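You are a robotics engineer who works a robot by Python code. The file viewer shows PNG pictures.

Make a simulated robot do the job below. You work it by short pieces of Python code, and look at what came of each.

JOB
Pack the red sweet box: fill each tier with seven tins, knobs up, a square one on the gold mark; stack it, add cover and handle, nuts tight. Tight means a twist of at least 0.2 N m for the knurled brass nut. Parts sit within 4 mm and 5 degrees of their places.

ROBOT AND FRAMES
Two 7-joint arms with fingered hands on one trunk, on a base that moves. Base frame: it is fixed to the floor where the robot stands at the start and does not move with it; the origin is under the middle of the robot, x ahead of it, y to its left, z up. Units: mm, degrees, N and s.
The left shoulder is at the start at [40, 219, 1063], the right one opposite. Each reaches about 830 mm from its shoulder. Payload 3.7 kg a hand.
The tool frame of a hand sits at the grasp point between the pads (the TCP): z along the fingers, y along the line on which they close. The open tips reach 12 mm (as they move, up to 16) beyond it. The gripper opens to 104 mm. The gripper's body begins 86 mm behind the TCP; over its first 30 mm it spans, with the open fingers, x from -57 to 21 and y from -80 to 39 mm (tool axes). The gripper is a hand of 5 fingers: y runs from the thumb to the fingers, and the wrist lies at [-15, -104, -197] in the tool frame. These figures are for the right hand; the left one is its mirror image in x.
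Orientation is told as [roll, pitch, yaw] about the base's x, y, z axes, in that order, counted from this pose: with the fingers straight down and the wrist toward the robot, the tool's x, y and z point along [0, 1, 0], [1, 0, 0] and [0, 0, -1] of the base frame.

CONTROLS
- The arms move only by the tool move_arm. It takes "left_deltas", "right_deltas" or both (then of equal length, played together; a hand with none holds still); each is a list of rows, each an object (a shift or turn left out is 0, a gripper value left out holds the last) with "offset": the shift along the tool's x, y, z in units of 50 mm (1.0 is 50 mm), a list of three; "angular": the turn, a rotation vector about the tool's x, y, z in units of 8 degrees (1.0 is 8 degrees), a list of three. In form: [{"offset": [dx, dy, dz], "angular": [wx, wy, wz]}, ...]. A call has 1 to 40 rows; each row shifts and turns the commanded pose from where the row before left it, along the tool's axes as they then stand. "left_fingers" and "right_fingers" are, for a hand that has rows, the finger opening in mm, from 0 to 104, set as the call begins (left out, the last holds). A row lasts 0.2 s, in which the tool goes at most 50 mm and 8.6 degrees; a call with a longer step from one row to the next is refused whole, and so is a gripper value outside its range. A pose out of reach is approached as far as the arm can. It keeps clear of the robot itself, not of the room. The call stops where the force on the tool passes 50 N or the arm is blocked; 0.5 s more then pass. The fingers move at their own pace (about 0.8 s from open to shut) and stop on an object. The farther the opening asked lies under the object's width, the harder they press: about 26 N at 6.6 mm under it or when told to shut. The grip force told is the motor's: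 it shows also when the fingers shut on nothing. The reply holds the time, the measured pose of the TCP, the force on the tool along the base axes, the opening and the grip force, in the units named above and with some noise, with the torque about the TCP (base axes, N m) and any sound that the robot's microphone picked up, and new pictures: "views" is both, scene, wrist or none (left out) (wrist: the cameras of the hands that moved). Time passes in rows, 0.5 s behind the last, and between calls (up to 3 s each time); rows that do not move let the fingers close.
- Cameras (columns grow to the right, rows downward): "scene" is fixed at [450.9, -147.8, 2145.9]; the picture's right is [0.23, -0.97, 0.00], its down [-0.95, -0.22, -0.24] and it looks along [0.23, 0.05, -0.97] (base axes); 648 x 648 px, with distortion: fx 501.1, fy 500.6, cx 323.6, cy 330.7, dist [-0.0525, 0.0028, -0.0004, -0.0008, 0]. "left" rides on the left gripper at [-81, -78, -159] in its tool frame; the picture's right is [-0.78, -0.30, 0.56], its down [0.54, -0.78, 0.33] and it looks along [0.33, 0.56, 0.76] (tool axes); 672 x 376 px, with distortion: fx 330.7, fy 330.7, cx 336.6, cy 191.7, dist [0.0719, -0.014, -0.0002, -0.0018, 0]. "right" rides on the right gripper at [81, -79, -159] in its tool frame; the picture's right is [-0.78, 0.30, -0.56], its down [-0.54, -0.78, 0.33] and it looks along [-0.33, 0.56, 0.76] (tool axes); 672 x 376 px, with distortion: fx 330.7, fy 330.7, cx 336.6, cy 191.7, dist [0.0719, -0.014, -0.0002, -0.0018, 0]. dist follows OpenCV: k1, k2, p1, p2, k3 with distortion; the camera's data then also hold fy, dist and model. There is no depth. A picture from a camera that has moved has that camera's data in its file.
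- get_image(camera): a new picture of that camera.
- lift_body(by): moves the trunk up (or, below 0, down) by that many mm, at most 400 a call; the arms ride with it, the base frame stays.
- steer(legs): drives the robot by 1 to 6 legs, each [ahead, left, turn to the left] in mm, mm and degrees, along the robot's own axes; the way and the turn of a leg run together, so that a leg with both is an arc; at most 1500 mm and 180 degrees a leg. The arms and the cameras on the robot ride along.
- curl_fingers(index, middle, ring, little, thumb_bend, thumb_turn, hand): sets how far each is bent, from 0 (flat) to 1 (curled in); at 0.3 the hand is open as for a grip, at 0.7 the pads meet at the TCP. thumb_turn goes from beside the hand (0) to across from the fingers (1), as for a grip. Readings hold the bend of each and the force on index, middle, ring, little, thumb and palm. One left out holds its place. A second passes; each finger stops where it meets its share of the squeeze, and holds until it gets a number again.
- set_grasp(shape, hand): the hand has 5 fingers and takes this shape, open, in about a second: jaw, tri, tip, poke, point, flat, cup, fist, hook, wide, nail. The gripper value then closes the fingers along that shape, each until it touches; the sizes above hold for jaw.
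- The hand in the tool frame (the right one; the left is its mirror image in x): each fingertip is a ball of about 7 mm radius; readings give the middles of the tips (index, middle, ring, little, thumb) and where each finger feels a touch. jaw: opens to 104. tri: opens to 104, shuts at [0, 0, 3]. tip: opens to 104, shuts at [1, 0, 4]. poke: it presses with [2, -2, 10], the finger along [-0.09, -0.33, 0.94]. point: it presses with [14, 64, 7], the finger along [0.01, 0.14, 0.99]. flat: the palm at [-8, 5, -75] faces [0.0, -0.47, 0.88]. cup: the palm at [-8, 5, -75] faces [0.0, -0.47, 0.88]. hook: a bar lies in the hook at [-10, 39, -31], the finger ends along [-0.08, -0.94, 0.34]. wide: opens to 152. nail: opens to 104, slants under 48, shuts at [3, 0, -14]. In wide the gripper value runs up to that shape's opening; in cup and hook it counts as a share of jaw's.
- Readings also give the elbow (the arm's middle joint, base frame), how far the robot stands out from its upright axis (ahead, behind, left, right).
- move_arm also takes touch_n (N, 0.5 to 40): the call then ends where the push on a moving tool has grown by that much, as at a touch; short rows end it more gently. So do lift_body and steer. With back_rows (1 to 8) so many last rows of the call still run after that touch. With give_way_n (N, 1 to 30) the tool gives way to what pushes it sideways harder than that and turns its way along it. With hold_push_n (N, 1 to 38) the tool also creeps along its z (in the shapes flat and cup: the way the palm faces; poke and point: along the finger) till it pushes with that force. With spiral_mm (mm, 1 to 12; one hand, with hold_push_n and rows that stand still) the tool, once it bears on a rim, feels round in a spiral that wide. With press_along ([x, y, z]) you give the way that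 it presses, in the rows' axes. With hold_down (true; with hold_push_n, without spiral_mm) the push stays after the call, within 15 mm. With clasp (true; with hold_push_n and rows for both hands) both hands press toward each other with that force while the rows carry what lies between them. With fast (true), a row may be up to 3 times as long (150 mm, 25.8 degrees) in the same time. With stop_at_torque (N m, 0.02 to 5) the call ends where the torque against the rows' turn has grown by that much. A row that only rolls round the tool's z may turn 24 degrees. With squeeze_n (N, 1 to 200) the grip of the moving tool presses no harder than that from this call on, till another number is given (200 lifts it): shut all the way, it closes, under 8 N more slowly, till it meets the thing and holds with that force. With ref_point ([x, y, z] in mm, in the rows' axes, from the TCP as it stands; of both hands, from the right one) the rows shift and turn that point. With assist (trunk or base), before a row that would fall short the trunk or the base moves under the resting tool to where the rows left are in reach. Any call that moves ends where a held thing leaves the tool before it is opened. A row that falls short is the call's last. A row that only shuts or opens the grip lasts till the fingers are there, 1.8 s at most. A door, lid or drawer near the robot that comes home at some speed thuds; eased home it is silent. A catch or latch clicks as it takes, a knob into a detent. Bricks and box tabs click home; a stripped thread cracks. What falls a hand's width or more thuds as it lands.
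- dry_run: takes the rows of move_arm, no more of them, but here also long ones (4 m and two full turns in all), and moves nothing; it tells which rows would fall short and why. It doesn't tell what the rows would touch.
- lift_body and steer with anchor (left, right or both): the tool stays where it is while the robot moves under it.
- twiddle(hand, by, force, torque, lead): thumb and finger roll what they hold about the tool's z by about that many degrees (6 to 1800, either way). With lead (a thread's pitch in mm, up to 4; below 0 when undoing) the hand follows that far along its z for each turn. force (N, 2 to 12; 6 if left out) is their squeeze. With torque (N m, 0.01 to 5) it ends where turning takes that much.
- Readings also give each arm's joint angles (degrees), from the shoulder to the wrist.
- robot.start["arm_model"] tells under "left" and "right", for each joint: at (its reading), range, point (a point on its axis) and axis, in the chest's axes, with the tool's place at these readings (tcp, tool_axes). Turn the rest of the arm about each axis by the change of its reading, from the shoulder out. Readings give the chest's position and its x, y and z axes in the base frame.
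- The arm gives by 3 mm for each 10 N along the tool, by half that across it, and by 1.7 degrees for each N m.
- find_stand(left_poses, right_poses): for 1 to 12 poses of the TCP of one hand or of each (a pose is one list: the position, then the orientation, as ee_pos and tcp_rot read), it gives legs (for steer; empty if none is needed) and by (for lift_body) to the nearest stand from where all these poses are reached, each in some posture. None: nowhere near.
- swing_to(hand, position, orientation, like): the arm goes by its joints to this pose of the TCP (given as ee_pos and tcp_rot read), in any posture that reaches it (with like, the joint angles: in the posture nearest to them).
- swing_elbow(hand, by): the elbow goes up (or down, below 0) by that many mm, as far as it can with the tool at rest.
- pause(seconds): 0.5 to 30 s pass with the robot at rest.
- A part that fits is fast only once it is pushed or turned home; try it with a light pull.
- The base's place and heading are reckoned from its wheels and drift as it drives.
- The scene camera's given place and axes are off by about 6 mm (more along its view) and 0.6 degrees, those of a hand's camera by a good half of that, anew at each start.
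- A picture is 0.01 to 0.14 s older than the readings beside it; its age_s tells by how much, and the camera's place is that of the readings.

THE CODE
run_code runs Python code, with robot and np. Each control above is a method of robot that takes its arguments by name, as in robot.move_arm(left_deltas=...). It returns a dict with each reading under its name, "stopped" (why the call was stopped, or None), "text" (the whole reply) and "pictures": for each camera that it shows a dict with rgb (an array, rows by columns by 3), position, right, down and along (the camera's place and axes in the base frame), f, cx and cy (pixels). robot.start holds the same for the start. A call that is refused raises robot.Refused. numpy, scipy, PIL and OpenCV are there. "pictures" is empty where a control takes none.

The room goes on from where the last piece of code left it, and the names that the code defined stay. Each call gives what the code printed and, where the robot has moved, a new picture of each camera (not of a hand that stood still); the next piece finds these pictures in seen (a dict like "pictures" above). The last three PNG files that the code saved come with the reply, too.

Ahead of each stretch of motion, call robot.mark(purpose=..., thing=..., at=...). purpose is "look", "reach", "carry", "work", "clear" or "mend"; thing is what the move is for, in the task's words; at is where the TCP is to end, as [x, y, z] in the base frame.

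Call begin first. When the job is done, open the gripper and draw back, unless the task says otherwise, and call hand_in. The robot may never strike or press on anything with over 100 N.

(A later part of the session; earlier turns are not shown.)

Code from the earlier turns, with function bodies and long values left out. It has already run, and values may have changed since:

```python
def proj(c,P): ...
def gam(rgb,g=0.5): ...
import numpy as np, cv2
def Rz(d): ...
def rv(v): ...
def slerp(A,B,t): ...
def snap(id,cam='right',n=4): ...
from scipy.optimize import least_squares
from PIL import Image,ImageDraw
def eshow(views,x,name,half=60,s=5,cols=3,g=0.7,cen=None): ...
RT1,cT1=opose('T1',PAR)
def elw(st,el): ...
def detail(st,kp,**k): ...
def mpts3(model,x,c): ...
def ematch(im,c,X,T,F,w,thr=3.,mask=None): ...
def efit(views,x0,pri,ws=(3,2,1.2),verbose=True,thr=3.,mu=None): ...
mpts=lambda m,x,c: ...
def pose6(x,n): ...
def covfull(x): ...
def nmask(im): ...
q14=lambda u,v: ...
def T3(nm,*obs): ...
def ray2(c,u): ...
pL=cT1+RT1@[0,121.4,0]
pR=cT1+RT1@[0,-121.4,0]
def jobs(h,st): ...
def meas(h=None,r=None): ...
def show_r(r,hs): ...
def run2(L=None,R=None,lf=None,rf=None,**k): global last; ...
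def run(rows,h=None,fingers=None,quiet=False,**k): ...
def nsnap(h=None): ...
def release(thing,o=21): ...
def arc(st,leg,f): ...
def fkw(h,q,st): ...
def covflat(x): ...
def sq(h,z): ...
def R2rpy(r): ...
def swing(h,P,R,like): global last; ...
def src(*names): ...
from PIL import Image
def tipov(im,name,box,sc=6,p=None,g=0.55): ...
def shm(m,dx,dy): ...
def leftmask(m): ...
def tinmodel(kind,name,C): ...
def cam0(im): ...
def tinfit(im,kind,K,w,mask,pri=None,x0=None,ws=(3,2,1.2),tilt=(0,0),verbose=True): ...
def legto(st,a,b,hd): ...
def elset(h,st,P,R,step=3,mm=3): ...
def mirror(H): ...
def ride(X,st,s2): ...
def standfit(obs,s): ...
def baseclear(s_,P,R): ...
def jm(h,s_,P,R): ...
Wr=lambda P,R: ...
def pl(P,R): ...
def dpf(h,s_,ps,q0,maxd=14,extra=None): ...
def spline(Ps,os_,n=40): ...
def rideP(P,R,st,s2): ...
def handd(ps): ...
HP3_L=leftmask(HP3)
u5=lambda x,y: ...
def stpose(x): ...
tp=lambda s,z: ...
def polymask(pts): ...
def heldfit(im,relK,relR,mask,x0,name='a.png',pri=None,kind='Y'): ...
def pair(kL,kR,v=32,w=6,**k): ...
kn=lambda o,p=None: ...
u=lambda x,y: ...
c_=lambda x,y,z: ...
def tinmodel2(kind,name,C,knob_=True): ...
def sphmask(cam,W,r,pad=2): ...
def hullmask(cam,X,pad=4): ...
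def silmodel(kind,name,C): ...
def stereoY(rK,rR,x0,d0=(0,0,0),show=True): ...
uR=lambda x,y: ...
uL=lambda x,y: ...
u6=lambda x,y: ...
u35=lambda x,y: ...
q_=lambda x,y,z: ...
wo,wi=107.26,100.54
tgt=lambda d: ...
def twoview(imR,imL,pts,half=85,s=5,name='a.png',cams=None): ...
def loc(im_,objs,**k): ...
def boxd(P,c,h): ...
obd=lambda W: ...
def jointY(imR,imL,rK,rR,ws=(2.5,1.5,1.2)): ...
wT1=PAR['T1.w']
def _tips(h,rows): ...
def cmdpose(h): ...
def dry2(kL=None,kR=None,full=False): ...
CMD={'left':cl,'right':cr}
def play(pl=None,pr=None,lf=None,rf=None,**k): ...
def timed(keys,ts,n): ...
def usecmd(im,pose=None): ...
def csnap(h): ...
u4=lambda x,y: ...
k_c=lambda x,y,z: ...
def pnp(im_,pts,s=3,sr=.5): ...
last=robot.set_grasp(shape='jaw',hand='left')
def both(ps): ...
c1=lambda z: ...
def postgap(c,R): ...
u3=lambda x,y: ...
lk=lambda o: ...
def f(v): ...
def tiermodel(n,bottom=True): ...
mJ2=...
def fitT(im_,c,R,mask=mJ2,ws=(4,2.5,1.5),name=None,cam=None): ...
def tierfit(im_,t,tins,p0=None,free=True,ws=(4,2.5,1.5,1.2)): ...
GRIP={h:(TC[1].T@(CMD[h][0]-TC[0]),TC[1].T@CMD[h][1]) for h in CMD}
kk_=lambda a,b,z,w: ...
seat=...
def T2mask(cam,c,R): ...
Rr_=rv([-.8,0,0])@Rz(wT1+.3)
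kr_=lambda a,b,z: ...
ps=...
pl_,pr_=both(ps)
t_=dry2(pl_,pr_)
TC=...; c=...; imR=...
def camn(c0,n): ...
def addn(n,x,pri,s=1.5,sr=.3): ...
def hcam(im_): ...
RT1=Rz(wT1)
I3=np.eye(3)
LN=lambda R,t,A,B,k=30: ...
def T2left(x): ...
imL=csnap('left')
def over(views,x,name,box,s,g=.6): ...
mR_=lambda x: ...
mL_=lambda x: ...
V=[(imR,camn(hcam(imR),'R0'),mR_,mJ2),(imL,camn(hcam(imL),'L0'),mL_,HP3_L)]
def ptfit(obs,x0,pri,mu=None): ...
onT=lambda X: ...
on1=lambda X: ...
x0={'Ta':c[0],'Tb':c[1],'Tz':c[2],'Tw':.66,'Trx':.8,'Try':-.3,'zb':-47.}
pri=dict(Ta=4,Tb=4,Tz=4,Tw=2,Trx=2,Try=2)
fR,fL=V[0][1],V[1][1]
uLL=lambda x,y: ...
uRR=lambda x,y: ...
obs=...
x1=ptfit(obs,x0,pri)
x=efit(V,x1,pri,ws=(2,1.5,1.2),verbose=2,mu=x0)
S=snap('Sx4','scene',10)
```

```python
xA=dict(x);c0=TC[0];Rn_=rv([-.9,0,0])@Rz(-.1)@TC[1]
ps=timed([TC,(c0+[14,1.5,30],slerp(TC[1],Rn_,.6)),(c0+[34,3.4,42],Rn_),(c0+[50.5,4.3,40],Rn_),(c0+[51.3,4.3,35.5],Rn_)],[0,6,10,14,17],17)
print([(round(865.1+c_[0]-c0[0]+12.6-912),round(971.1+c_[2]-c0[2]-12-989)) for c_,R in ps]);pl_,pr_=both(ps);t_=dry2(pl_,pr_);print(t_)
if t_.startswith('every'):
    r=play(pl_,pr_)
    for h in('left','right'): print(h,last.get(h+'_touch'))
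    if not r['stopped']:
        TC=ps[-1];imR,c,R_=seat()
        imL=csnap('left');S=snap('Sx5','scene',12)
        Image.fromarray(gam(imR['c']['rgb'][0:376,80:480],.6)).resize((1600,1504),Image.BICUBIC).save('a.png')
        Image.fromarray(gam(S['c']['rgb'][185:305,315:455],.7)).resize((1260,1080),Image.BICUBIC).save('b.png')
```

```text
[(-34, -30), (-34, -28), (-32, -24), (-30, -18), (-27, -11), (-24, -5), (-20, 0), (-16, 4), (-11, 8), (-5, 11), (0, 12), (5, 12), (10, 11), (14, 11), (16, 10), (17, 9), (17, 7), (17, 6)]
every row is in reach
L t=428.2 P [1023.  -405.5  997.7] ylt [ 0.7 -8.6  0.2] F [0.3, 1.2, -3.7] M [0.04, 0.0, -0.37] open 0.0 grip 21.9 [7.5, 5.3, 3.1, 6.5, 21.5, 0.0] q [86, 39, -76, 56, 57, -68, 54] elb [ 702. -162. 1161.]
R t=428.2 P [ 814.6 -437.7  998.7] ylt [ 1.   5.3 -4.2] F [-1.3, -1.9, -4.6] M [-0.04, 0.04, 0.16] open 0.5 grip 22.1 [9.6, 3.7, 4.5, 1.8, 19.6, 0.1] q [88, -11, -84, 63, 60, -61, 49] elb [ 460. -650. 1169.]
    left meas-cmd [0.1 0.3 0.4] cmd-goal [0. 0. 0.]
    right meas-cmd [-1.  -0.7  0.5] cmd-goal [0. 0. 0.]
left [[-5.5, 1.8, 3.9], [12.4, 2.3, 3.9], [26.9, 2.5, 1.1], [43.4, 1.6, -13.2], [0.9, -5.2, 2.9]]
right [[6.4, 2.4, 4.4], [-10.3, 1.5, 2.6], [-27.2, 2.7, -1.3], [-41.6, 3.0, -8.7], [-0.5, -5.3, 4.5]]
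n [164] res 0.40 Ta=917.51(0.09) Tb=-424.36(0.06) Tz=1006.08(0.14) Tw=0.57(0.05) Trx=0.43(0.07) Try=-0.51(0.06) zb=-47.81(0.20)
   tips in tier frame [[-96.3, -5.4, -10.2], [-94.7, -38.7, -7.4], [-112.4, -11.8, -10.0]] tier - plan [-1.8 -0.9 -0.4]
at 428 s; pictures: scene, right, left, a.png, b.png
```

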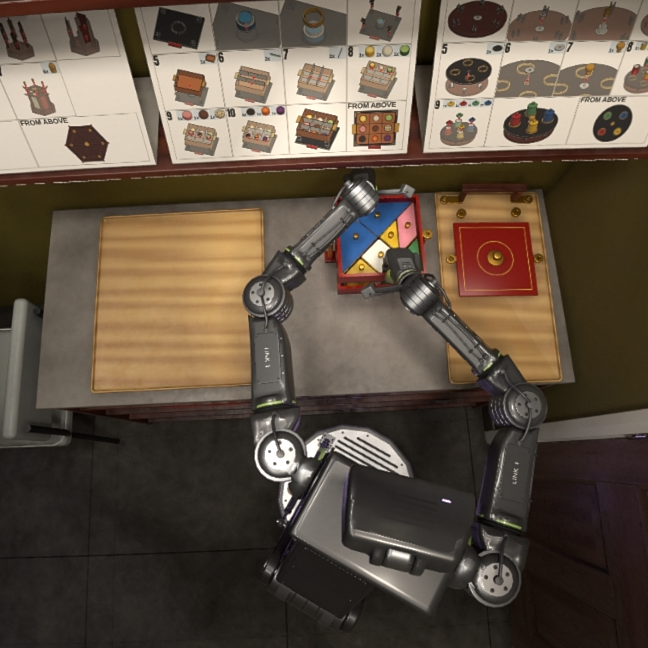

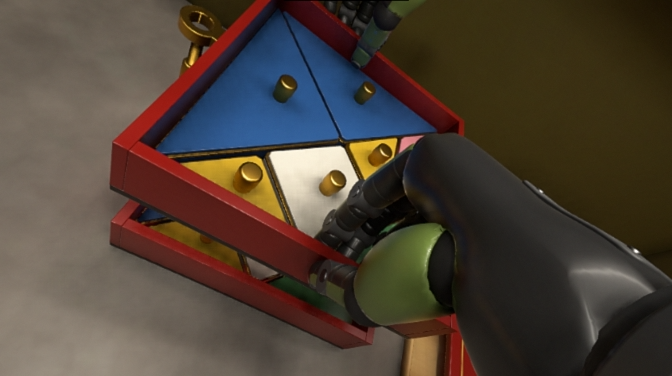

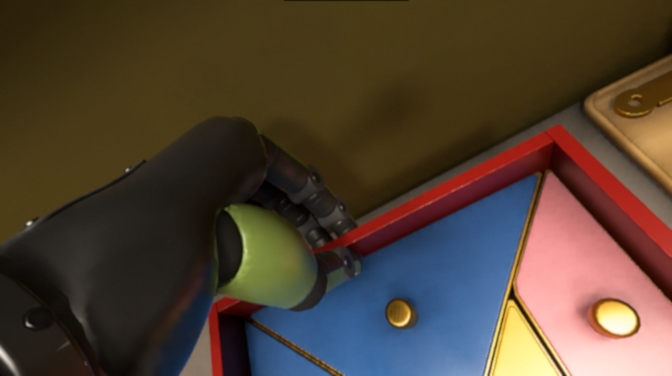

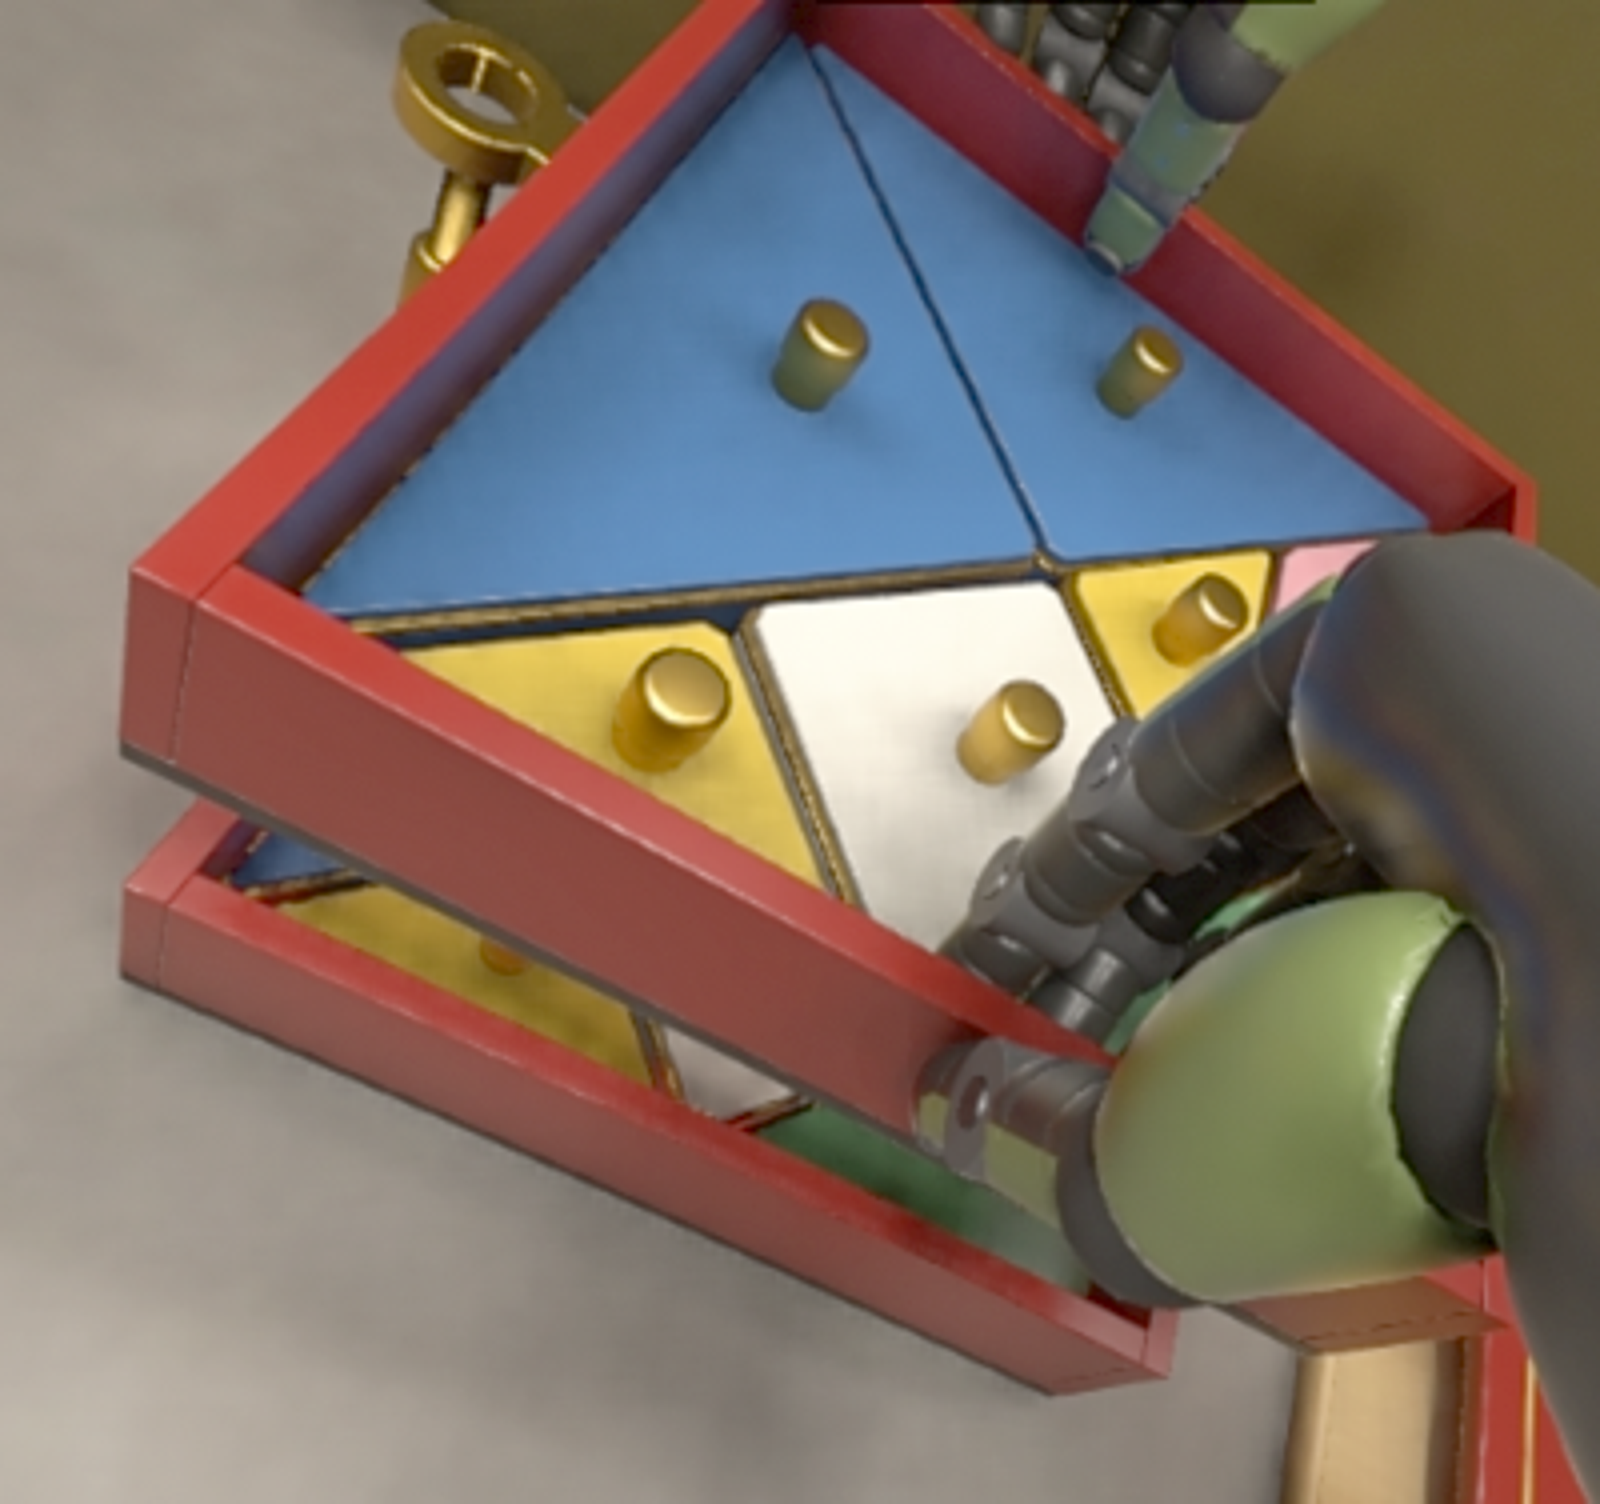

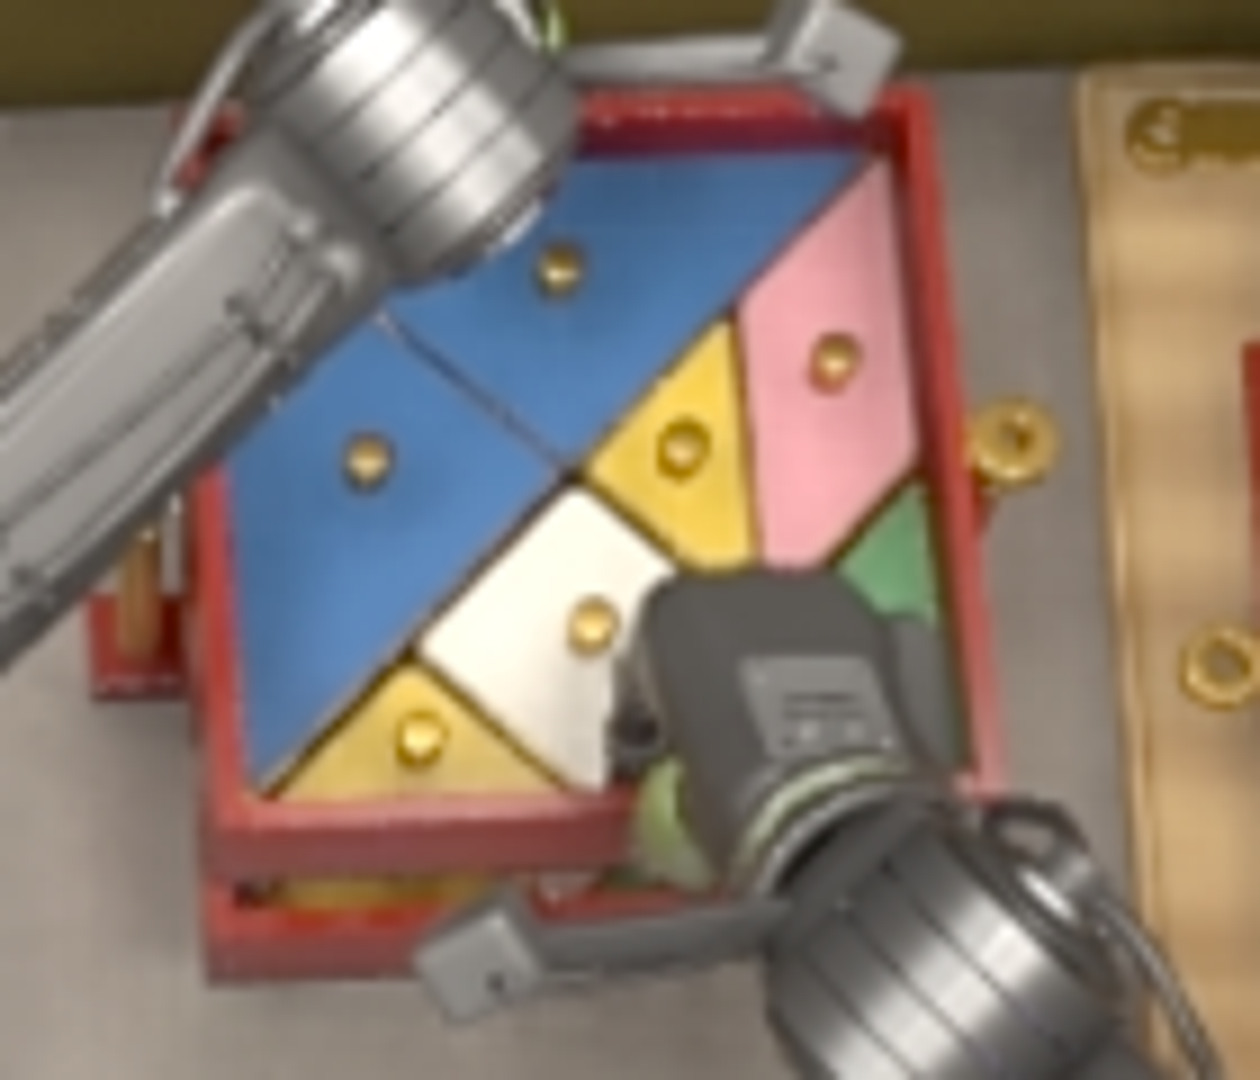

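```python
import inspect
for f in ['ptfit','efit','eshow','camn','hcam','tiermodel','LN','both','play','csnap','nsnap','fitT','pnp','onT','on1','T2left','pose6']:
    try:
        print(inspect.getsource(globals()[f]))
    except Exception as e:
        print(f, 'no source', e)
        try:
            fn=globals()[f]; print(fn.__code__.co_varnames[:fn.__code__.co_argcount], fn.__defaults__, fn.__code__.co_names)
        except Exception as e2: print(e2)
print(TC)
print(CMD)
print(GRIP)
```

```text
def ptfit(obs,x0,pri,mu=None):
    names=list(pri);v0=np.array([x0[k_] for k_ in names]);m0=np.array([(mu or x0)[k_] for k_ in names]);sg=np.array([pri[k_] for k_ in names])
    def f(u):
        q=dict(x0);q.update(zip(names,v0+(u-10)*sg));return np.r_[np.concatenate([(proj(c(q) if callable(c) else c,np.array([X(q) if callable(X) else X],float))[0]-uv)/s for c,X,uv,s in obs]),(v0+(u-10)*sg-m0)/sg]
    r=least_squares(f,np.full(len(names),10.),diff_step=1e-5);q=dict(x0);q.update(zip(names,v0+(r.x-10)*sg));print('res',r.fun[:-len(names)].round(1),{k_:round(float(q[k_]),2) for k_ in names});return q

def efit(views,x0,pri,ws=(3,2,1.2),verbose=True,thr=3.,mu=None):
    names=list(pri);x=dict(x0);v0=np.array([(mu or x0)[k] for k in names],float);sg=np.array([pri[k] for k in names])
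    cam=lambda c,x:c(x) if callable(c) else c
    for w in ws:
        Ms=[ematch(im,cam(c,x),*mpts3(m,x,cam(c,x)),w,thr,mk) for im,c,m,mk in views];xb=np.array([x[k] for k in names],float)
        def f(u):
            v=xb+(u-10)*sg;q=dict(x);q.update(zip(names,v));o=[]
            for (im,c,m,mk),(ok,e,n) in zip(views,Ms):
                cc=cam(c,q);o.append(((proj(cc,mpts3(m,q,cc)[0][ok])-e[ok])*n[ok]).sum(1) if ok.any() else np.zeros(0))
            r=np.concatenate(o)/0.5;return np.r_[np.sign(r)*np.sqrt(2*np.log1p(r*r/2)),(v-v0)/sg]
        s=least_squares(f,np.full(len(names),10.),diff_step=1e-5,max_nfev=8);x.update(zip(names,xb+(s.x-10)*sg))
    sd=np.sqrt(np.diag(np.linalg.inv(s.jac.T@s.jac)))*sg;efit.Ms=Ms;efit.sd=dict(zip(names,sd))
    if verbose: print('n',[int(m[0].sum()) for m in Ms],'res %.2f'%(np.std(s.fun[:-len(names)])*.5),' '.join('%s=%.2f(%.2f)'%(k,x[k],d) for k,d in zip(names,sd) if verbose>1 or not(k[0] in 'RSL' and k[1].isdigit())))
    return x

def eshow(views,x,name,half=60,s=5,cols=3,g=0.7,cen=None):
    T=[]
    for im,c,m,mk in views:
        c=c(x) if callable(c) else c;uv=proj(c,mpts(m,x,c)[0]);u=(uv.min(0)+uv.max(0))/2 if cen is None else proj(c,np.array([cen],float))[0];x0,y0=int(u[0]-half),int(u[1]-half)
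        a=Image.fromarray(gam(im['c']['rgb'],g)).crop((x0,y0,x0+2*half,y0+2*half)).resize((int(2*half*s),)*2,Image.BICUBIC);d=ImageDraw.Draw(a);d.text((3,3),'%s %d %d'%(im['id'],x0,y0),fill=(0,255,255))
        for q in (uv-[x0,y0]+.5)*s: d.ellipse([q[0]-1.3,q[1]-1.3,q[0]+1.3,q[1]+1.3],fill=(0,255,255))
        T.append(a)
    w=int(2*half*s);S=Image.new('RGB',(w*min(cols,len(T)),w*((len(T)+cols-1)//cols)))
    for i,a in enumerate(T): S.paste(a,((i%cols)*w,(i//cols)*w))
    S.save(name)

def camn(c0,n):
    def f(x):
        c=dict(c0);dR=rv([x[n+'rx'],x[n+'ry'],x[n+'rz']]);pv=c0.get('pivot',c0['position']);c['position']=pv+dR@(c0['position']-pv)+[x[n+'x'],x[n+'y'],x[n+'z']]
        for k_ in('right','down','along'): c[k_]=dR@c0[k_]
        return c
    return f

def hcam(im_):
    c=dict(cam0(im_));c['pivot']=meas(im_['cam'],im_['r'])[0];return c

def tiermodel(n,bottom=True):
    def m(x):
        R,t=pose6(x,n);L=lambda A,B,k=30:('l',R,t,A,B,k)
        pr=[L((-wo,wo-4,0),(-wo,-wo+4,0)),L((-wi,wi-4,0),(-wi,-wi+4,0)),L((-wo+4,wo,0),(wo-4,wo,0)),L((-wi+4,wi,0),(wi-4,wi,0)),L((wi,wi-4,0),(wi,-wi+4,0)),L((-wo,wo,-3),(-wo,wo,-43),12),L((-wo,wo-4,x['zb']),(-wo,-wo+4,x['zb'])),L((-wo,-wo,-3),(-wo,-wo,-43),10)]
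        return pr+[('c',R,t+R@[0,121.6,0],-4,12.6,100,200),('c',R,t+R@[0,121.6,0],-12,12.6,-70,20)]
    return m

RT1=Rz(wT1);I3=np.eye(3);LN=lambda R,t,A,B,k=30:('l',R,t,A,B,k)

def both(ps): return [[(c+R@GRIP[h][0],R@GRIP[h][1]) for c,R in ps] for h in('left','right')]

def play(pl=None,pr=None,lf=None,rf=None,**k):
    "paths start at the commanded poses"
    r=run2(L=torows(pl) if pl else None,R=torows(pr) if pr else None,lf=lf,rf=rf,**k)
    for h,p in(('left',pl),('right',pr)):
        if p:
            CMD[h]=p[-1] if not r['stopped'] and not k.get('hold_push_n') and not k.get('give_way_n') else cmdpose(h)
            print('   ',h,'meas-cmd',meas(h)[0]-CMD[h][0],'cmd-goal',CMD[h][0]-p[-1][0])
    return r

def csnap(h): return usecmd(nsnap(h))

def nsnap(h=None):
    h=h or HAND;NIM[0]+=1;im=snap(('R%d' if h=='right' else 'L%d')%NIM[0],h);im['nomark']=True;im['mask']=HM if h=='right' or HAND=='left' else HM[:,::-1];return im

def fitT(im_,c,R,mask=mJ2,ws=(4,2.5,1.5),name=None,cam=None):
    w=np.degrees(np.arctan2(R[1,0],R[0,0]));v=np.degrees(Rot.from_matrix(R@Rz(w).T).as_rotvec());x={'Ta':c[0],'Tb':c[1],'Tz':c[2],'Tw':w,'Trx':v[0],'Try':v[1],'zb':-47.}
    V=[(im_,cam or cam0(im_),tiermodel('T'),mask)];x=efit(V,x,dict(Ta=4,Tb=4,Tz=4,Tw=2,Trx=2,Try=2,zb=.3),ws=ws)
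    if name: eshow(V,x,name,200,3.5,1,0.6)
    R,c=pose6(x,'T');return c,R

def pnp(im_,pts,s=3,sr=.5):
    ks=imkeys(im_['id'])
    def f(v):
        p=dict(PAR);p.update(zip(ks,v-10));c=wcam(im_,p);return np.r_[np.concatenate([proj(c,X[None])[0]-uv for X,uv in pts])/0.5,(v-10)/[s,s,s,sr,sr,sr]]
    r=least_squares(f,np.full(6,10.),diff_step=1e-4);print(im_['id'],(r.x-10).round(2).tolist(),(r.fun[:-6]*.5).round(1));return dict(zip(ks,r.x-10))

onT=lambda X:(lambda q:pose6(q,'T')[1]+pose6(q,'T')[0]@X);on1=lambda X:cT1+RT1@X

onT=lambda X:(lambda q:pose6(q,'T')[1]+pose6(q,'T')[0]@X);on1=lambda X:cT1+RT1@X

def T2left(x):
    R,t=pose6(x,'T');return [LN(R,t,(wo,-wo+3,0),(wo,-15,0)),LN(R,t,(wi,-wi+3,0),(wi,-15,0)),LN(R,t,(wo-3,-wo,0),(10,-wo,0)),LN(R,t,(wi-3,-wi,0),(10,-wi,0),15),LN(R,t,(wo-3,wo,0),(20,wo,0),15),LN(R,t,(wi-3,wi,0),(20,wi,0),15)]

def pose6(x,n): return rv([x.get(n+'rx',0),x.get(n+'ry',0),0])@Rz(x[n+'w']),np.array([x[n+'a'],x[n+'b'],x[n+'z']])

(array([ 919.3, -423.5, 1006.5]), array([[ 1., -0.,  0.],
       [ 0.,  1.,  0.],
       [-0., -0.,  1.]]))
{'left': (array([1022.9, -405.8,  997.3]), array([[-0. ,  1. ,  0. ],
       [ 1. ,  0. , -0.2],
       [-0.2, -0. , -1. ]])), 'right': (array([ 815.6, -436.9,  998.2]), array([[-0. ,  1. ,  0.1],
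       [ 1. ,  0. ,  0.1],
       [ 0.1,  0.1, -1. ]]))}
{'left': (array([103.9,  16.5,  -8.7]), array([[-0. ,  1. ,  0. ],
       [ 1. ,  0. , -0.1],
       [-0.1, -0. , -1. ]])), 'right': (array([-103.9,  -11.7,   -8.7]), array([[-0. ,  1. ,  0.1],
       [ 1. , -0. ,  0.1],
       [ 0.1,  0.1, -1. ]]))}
at 428 s; pictures: none, as the robot has not moved
```

```python
np.set_printoptions(precision=2,suppress=True)
print(imR['id'],imL['id'],S['id'] if isinstance(S,dict) else type(S))
Image.fromarray(gam(imR['c']['rgb'],0.6)).resize((1680,940),Image.BICUBIC).save('a.png')
Image.fromarray(gam(imL['c']['rgb'],0.6)).resize((1680,940),Image.BICUBIC).save('b.png')
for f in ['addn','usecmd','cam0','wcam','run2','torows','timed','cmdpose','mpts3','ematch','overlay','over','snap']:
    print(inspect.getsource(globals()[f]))
```

```text
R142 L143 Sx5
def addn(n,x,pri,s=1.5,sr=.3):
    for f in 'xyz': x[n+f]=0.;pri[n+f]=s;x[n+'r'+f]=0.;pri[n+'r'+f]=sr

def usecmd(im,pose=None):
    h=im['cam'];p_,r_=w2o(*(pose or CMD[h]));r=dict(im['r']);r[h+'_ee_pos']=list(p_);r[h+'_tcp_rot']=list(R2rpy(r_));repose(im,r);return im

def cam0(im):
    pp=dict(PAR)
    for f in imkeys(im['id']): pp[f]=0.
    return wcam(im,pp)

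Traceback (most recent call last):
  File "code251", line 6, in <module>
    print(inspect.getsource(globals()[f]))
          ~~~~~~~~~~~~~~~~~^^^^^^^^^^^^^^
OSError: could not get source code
at 428 s; pictures: a.png, b.png
```

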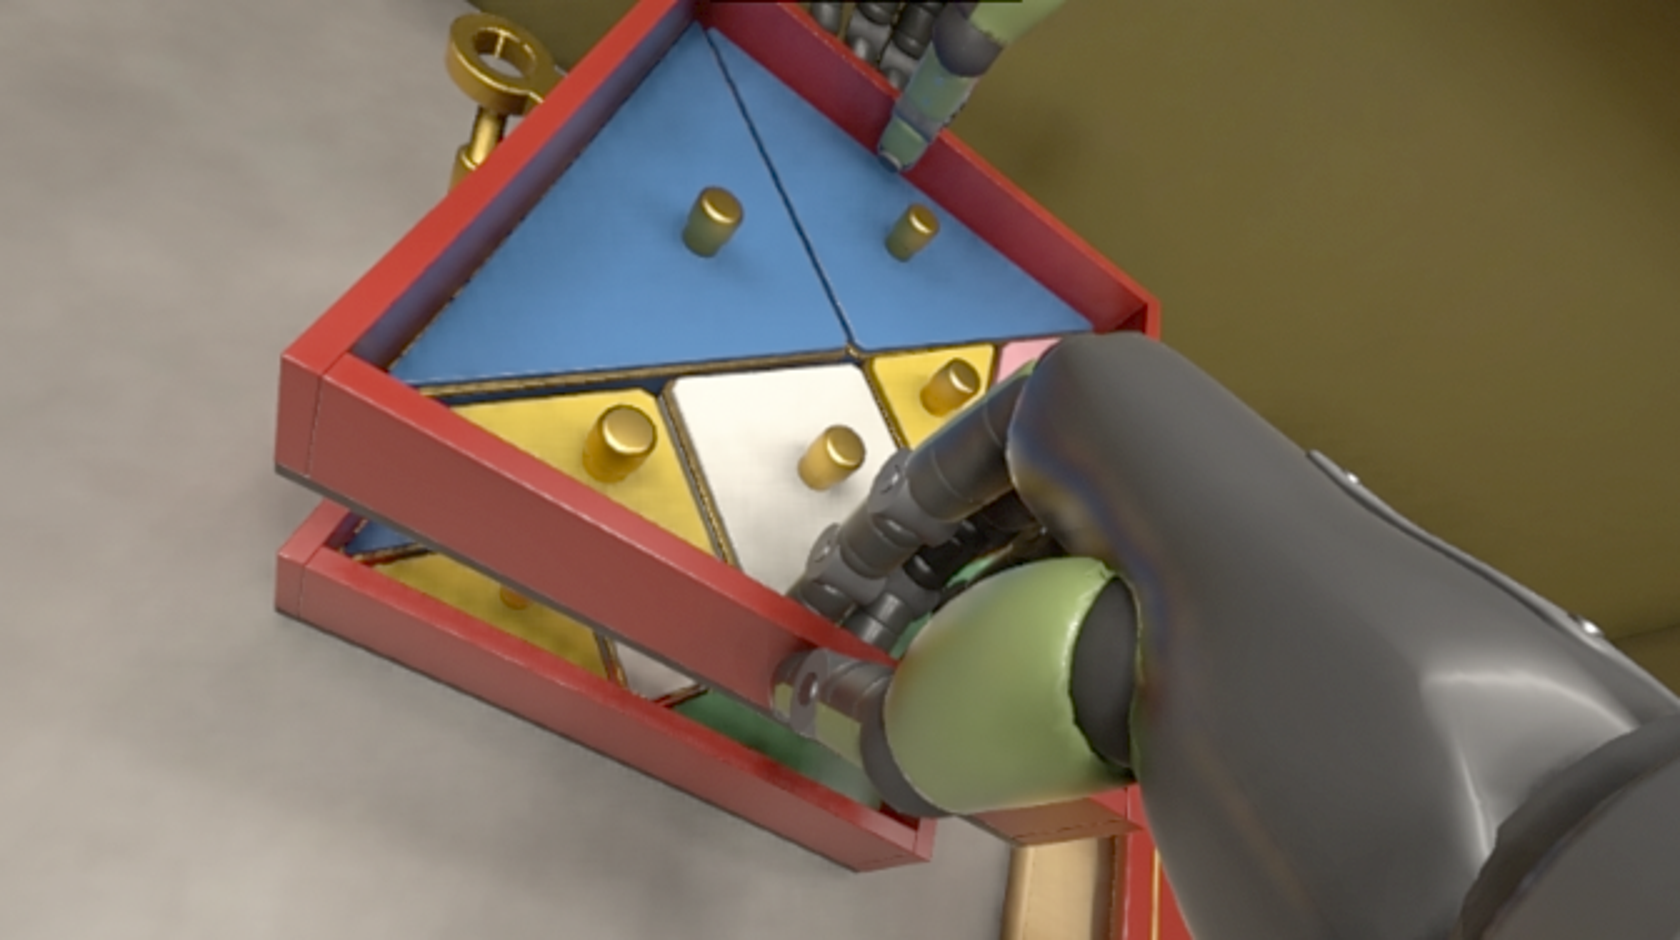

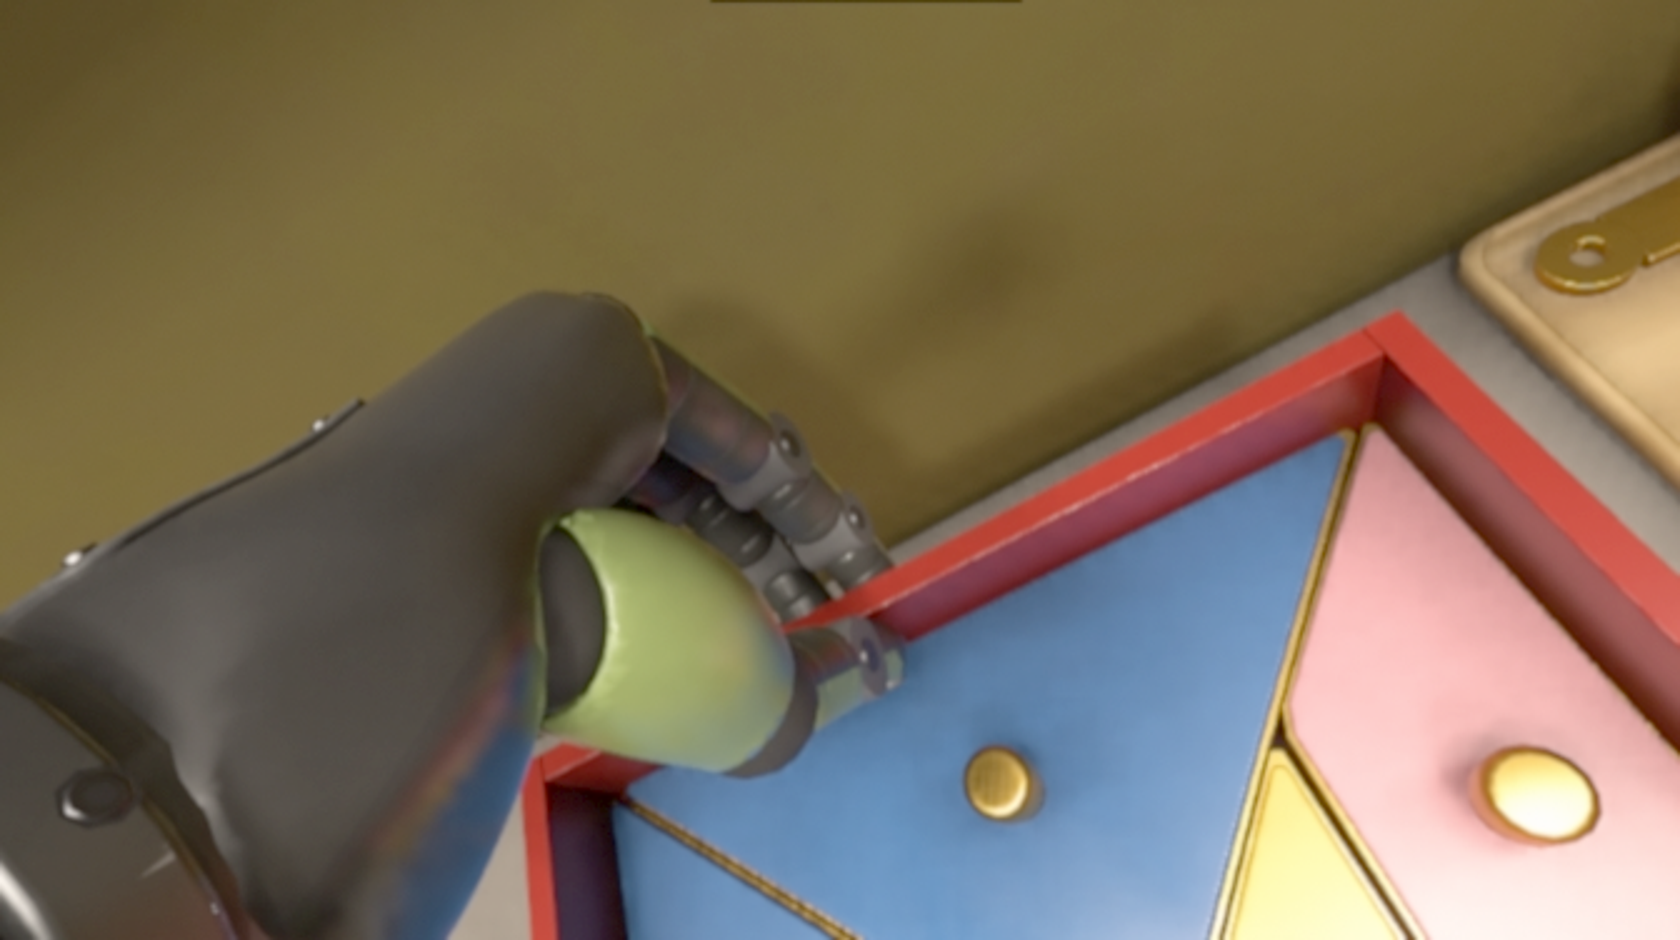

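```python
px=lambda x,y:np.array([(x-0)/4+80-.5,y/4-.5])
cR=camn(hcam(imR),'R0')
x={'Ta':917.5,'Tb':-424.4,'Tz':1006.1,'Tw':.57,'Trx':.43,'Try':-.5,'zb':-47.,'z1':-47.};pri=dict(Ta=5,Tb=5,Tz=5,Tw=2,Trx=2,Try=2,zb=.5,z1=.5);addn('R0',x,pri,2.,.5)
obs=[(cR,onT(np.array([-wo,wo,0])),px(132,567),.5),(cR,lambda q:onT(np.array([-wo,wo,q['zb']]))(q),px(121,755),.7),(cR,lambda q:onT(np.array([-wo,-wo,q['zb']]))(q),px(1312,1355),.7),(cR,onT(np.array([wo,-wo,0])),px(1535,482),.7),
(cR,on1(np.array([-wo,wo,0])),px(125,885),.5),(cR,lambda q:on1(np.array([-wo,wo,q['z1']])),px(122,978),.7),(cR,on1(np.array([-wo,-wo,0])),px(1170,1376),.5),(cR,lambda q:on1(np.array([-wo,-wo,q['z1']])),px(1052,1396),.7)]
xJ=ptfit(obs,x,pri)
def T1m(q):
    L=lambda A,B,k=30:LN(RT1,cT1,A,B,k)
    return [L((-wo,wo-4,0),(-wo,-wo+4,0)),L((-wi,wi-8,0),(-wi,-wi+8,0)),L((-wo,wo-4,q['z1']),(-wo,-wo+4,q['z1'])),L((-wo,wo,-3),(-wo,wo,-43),10),L((-wo,-wo,-3),(-wo,-wo,-43),8),L((-wo+3,wo,0),(-wo+28,wo,0),8),L((-wo+3,-wo,0),(-wo+25,-wo,0),8)]
def postL(q):
    t=np.r_[pL,0];return [('c',I3,t,966,6.35,0,360),('c',I3,t,989,3.0,0,360)]
V=[(imR,cR,lambda q:tiermodel('T')(q)+T1m(q)+postL(q),mJ2)]
over(V,xJ,'a.png',[(80,0,480,376)],4) if 0 else None
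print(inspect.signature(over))
eshow(V,xJ,'a.png',190,4.2,1,0.6)
```

```text
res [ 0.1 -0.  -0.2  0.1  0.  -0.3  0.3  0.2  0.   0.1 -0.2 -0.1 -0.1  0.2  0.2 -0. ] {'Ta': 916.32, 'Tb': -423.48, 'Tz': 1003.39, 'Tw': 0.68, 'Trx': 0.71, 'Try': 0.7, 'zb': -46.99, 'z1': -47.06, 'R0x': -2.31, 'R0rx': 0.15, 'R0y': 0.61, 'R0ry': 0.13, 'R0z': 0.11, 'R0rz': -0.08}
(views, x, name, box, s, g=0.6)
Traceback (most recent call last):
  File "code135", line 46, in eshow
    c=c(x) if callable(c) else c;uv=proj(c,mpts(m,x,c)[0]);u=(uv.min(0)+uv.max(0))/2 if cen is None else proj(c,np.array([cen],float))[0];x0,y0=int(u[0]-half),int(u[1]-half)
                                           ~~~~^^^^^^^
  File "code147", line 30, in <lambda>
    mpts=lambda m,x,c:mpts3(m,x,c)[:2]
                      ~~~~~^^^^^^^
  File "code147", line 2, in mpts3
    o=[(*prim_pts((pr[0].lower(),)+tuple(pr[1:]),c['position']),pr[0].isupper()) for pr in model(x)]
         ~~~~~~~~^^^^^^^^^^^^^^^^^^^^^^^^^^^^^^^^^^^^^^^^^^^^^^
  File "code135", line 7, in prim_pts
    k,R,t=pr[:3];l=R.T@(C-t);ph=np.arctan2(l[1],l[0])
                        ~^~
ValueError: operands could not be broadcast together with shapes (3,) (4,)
at 428 s; pictures: none, as the robot has not moved
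```

```python
print(pL,pR)
def postL(q):
    t=np.r_[pL[:2],0];return [('c',I3,t,966,6.35,0,360),('c',I3,t,989,3.0,0,360)]
V=[(imR,cR,lambda q:tiermodel('T')(q)+T1m(q)+postL(q),mJ2)]
eshow(V,xJ,'a.png',190,4.2,1,0.6)
```

```text
[ 915.07 -302.35  910.71] [ 917.68 -545.14  910.71]
at 428 s; pictures: a.png
```

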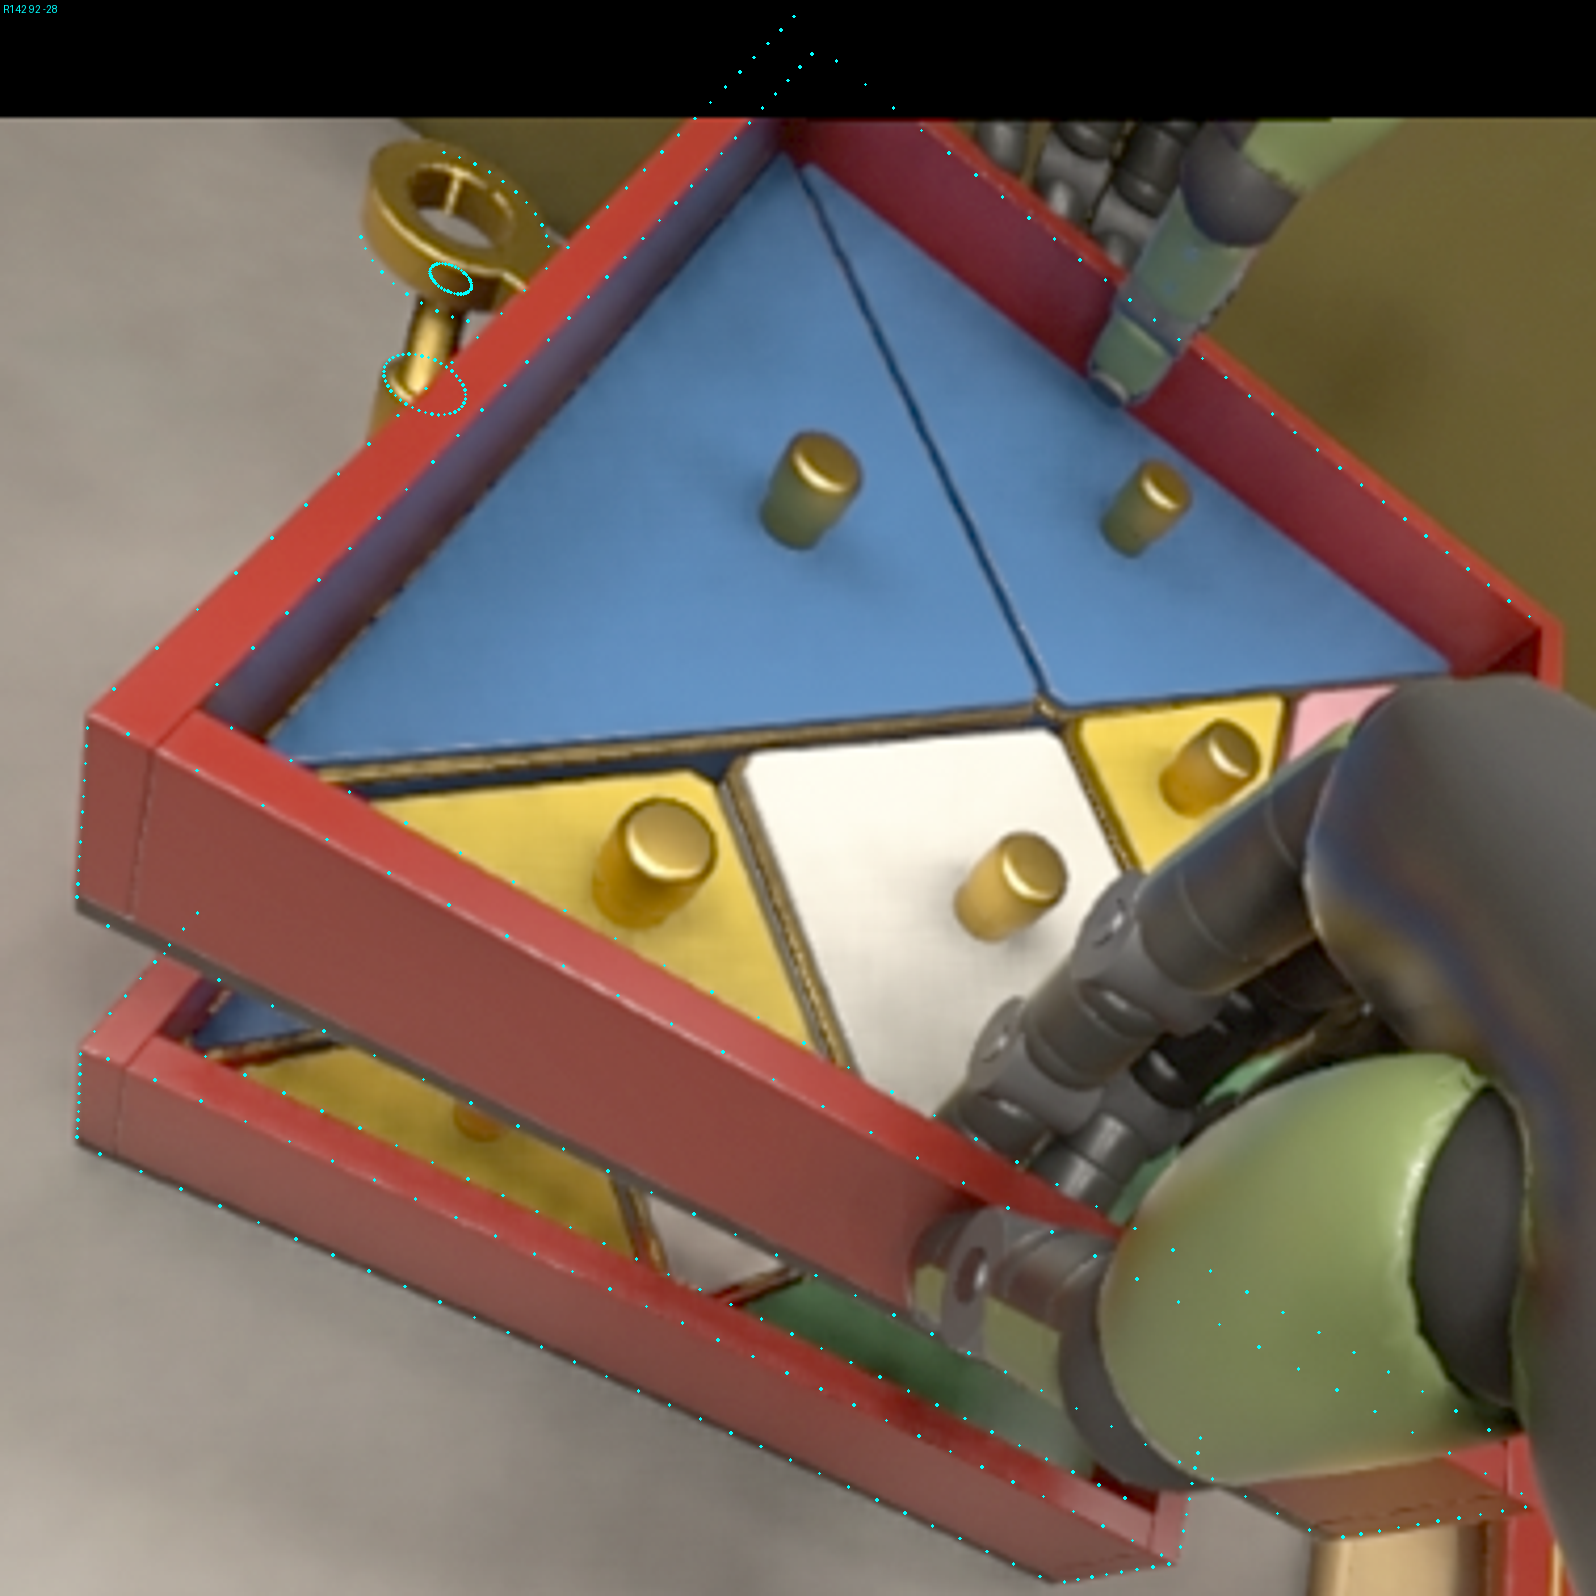

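```python
def postL2(q):
    t=np.r_[pL[:2],0];return [('s',I3,t,969,979,3.9,6)]
V=[(imR,cR,lambda q:tiermodel('T')(q)+T1m(q),mJ2)]
xK=efit(V,xJ,pri,ws=(2,1.5,1.2),verbose=2,mu=x)
R_,t_=pose6(xK,'T');print('eyelet L',t_+R_@[0,121.6,-12],'R',t_+R_@[0,-121.6,-12],pL,pR)
V2=[(imR,cR,lambda q:tiermodel('T')(q)+T1m(q)+postL(q)+postL2(q),mJ2)]
over(V2,xK,'a.png',[np.array((160,0,250,90))],12)
cS=cam0(S);u=proj(cS,np.array([np.r_[pR[:2],995],np.r_[pL[:2],995]]));print(u)
T=[]
for uu in u:
    x0,y0=int(uu[0]-25),int(uu[1]-25);T.append(Image.fromarray(gam(S['c']['rgb'],.7)).crop((x0,y0,x0+50,y0+50)).resize((700,700),Image.BICUBIC))
o=Image.new('RGB',(1400,700));o.paste(T[0],(0,0));o.paste(T[1],(700,0));o.save('b.png')
```

```text
n [277] res 0.30 Ta=915.76(0.37) Tb=-424.04(0.52) Tz=1003.96(0.55) Tw=0.83(0.10) Trx=1.47(0.27) Try=0.51(0.18) zb=-46.64(0.21) z1=-47.32(0.42) R0x=-1.91(0.33) R0rx=0.18(0.27) R0y=0.32(0.63) R0ry=0.11(0.17) R0z=0.03(0.32) R0rz=-0.00(0.09)
eyelet L [ 913.91 -302.18  995.1 ] R [ 917.4  -545.28  988.83] [ 915.07 -302.35  910.71] [ 917.68 -545.14  910.71]
[[427.01 233.39]
 [330.78 237.55]]
at 428 s; pictures: a.png, b.png
```

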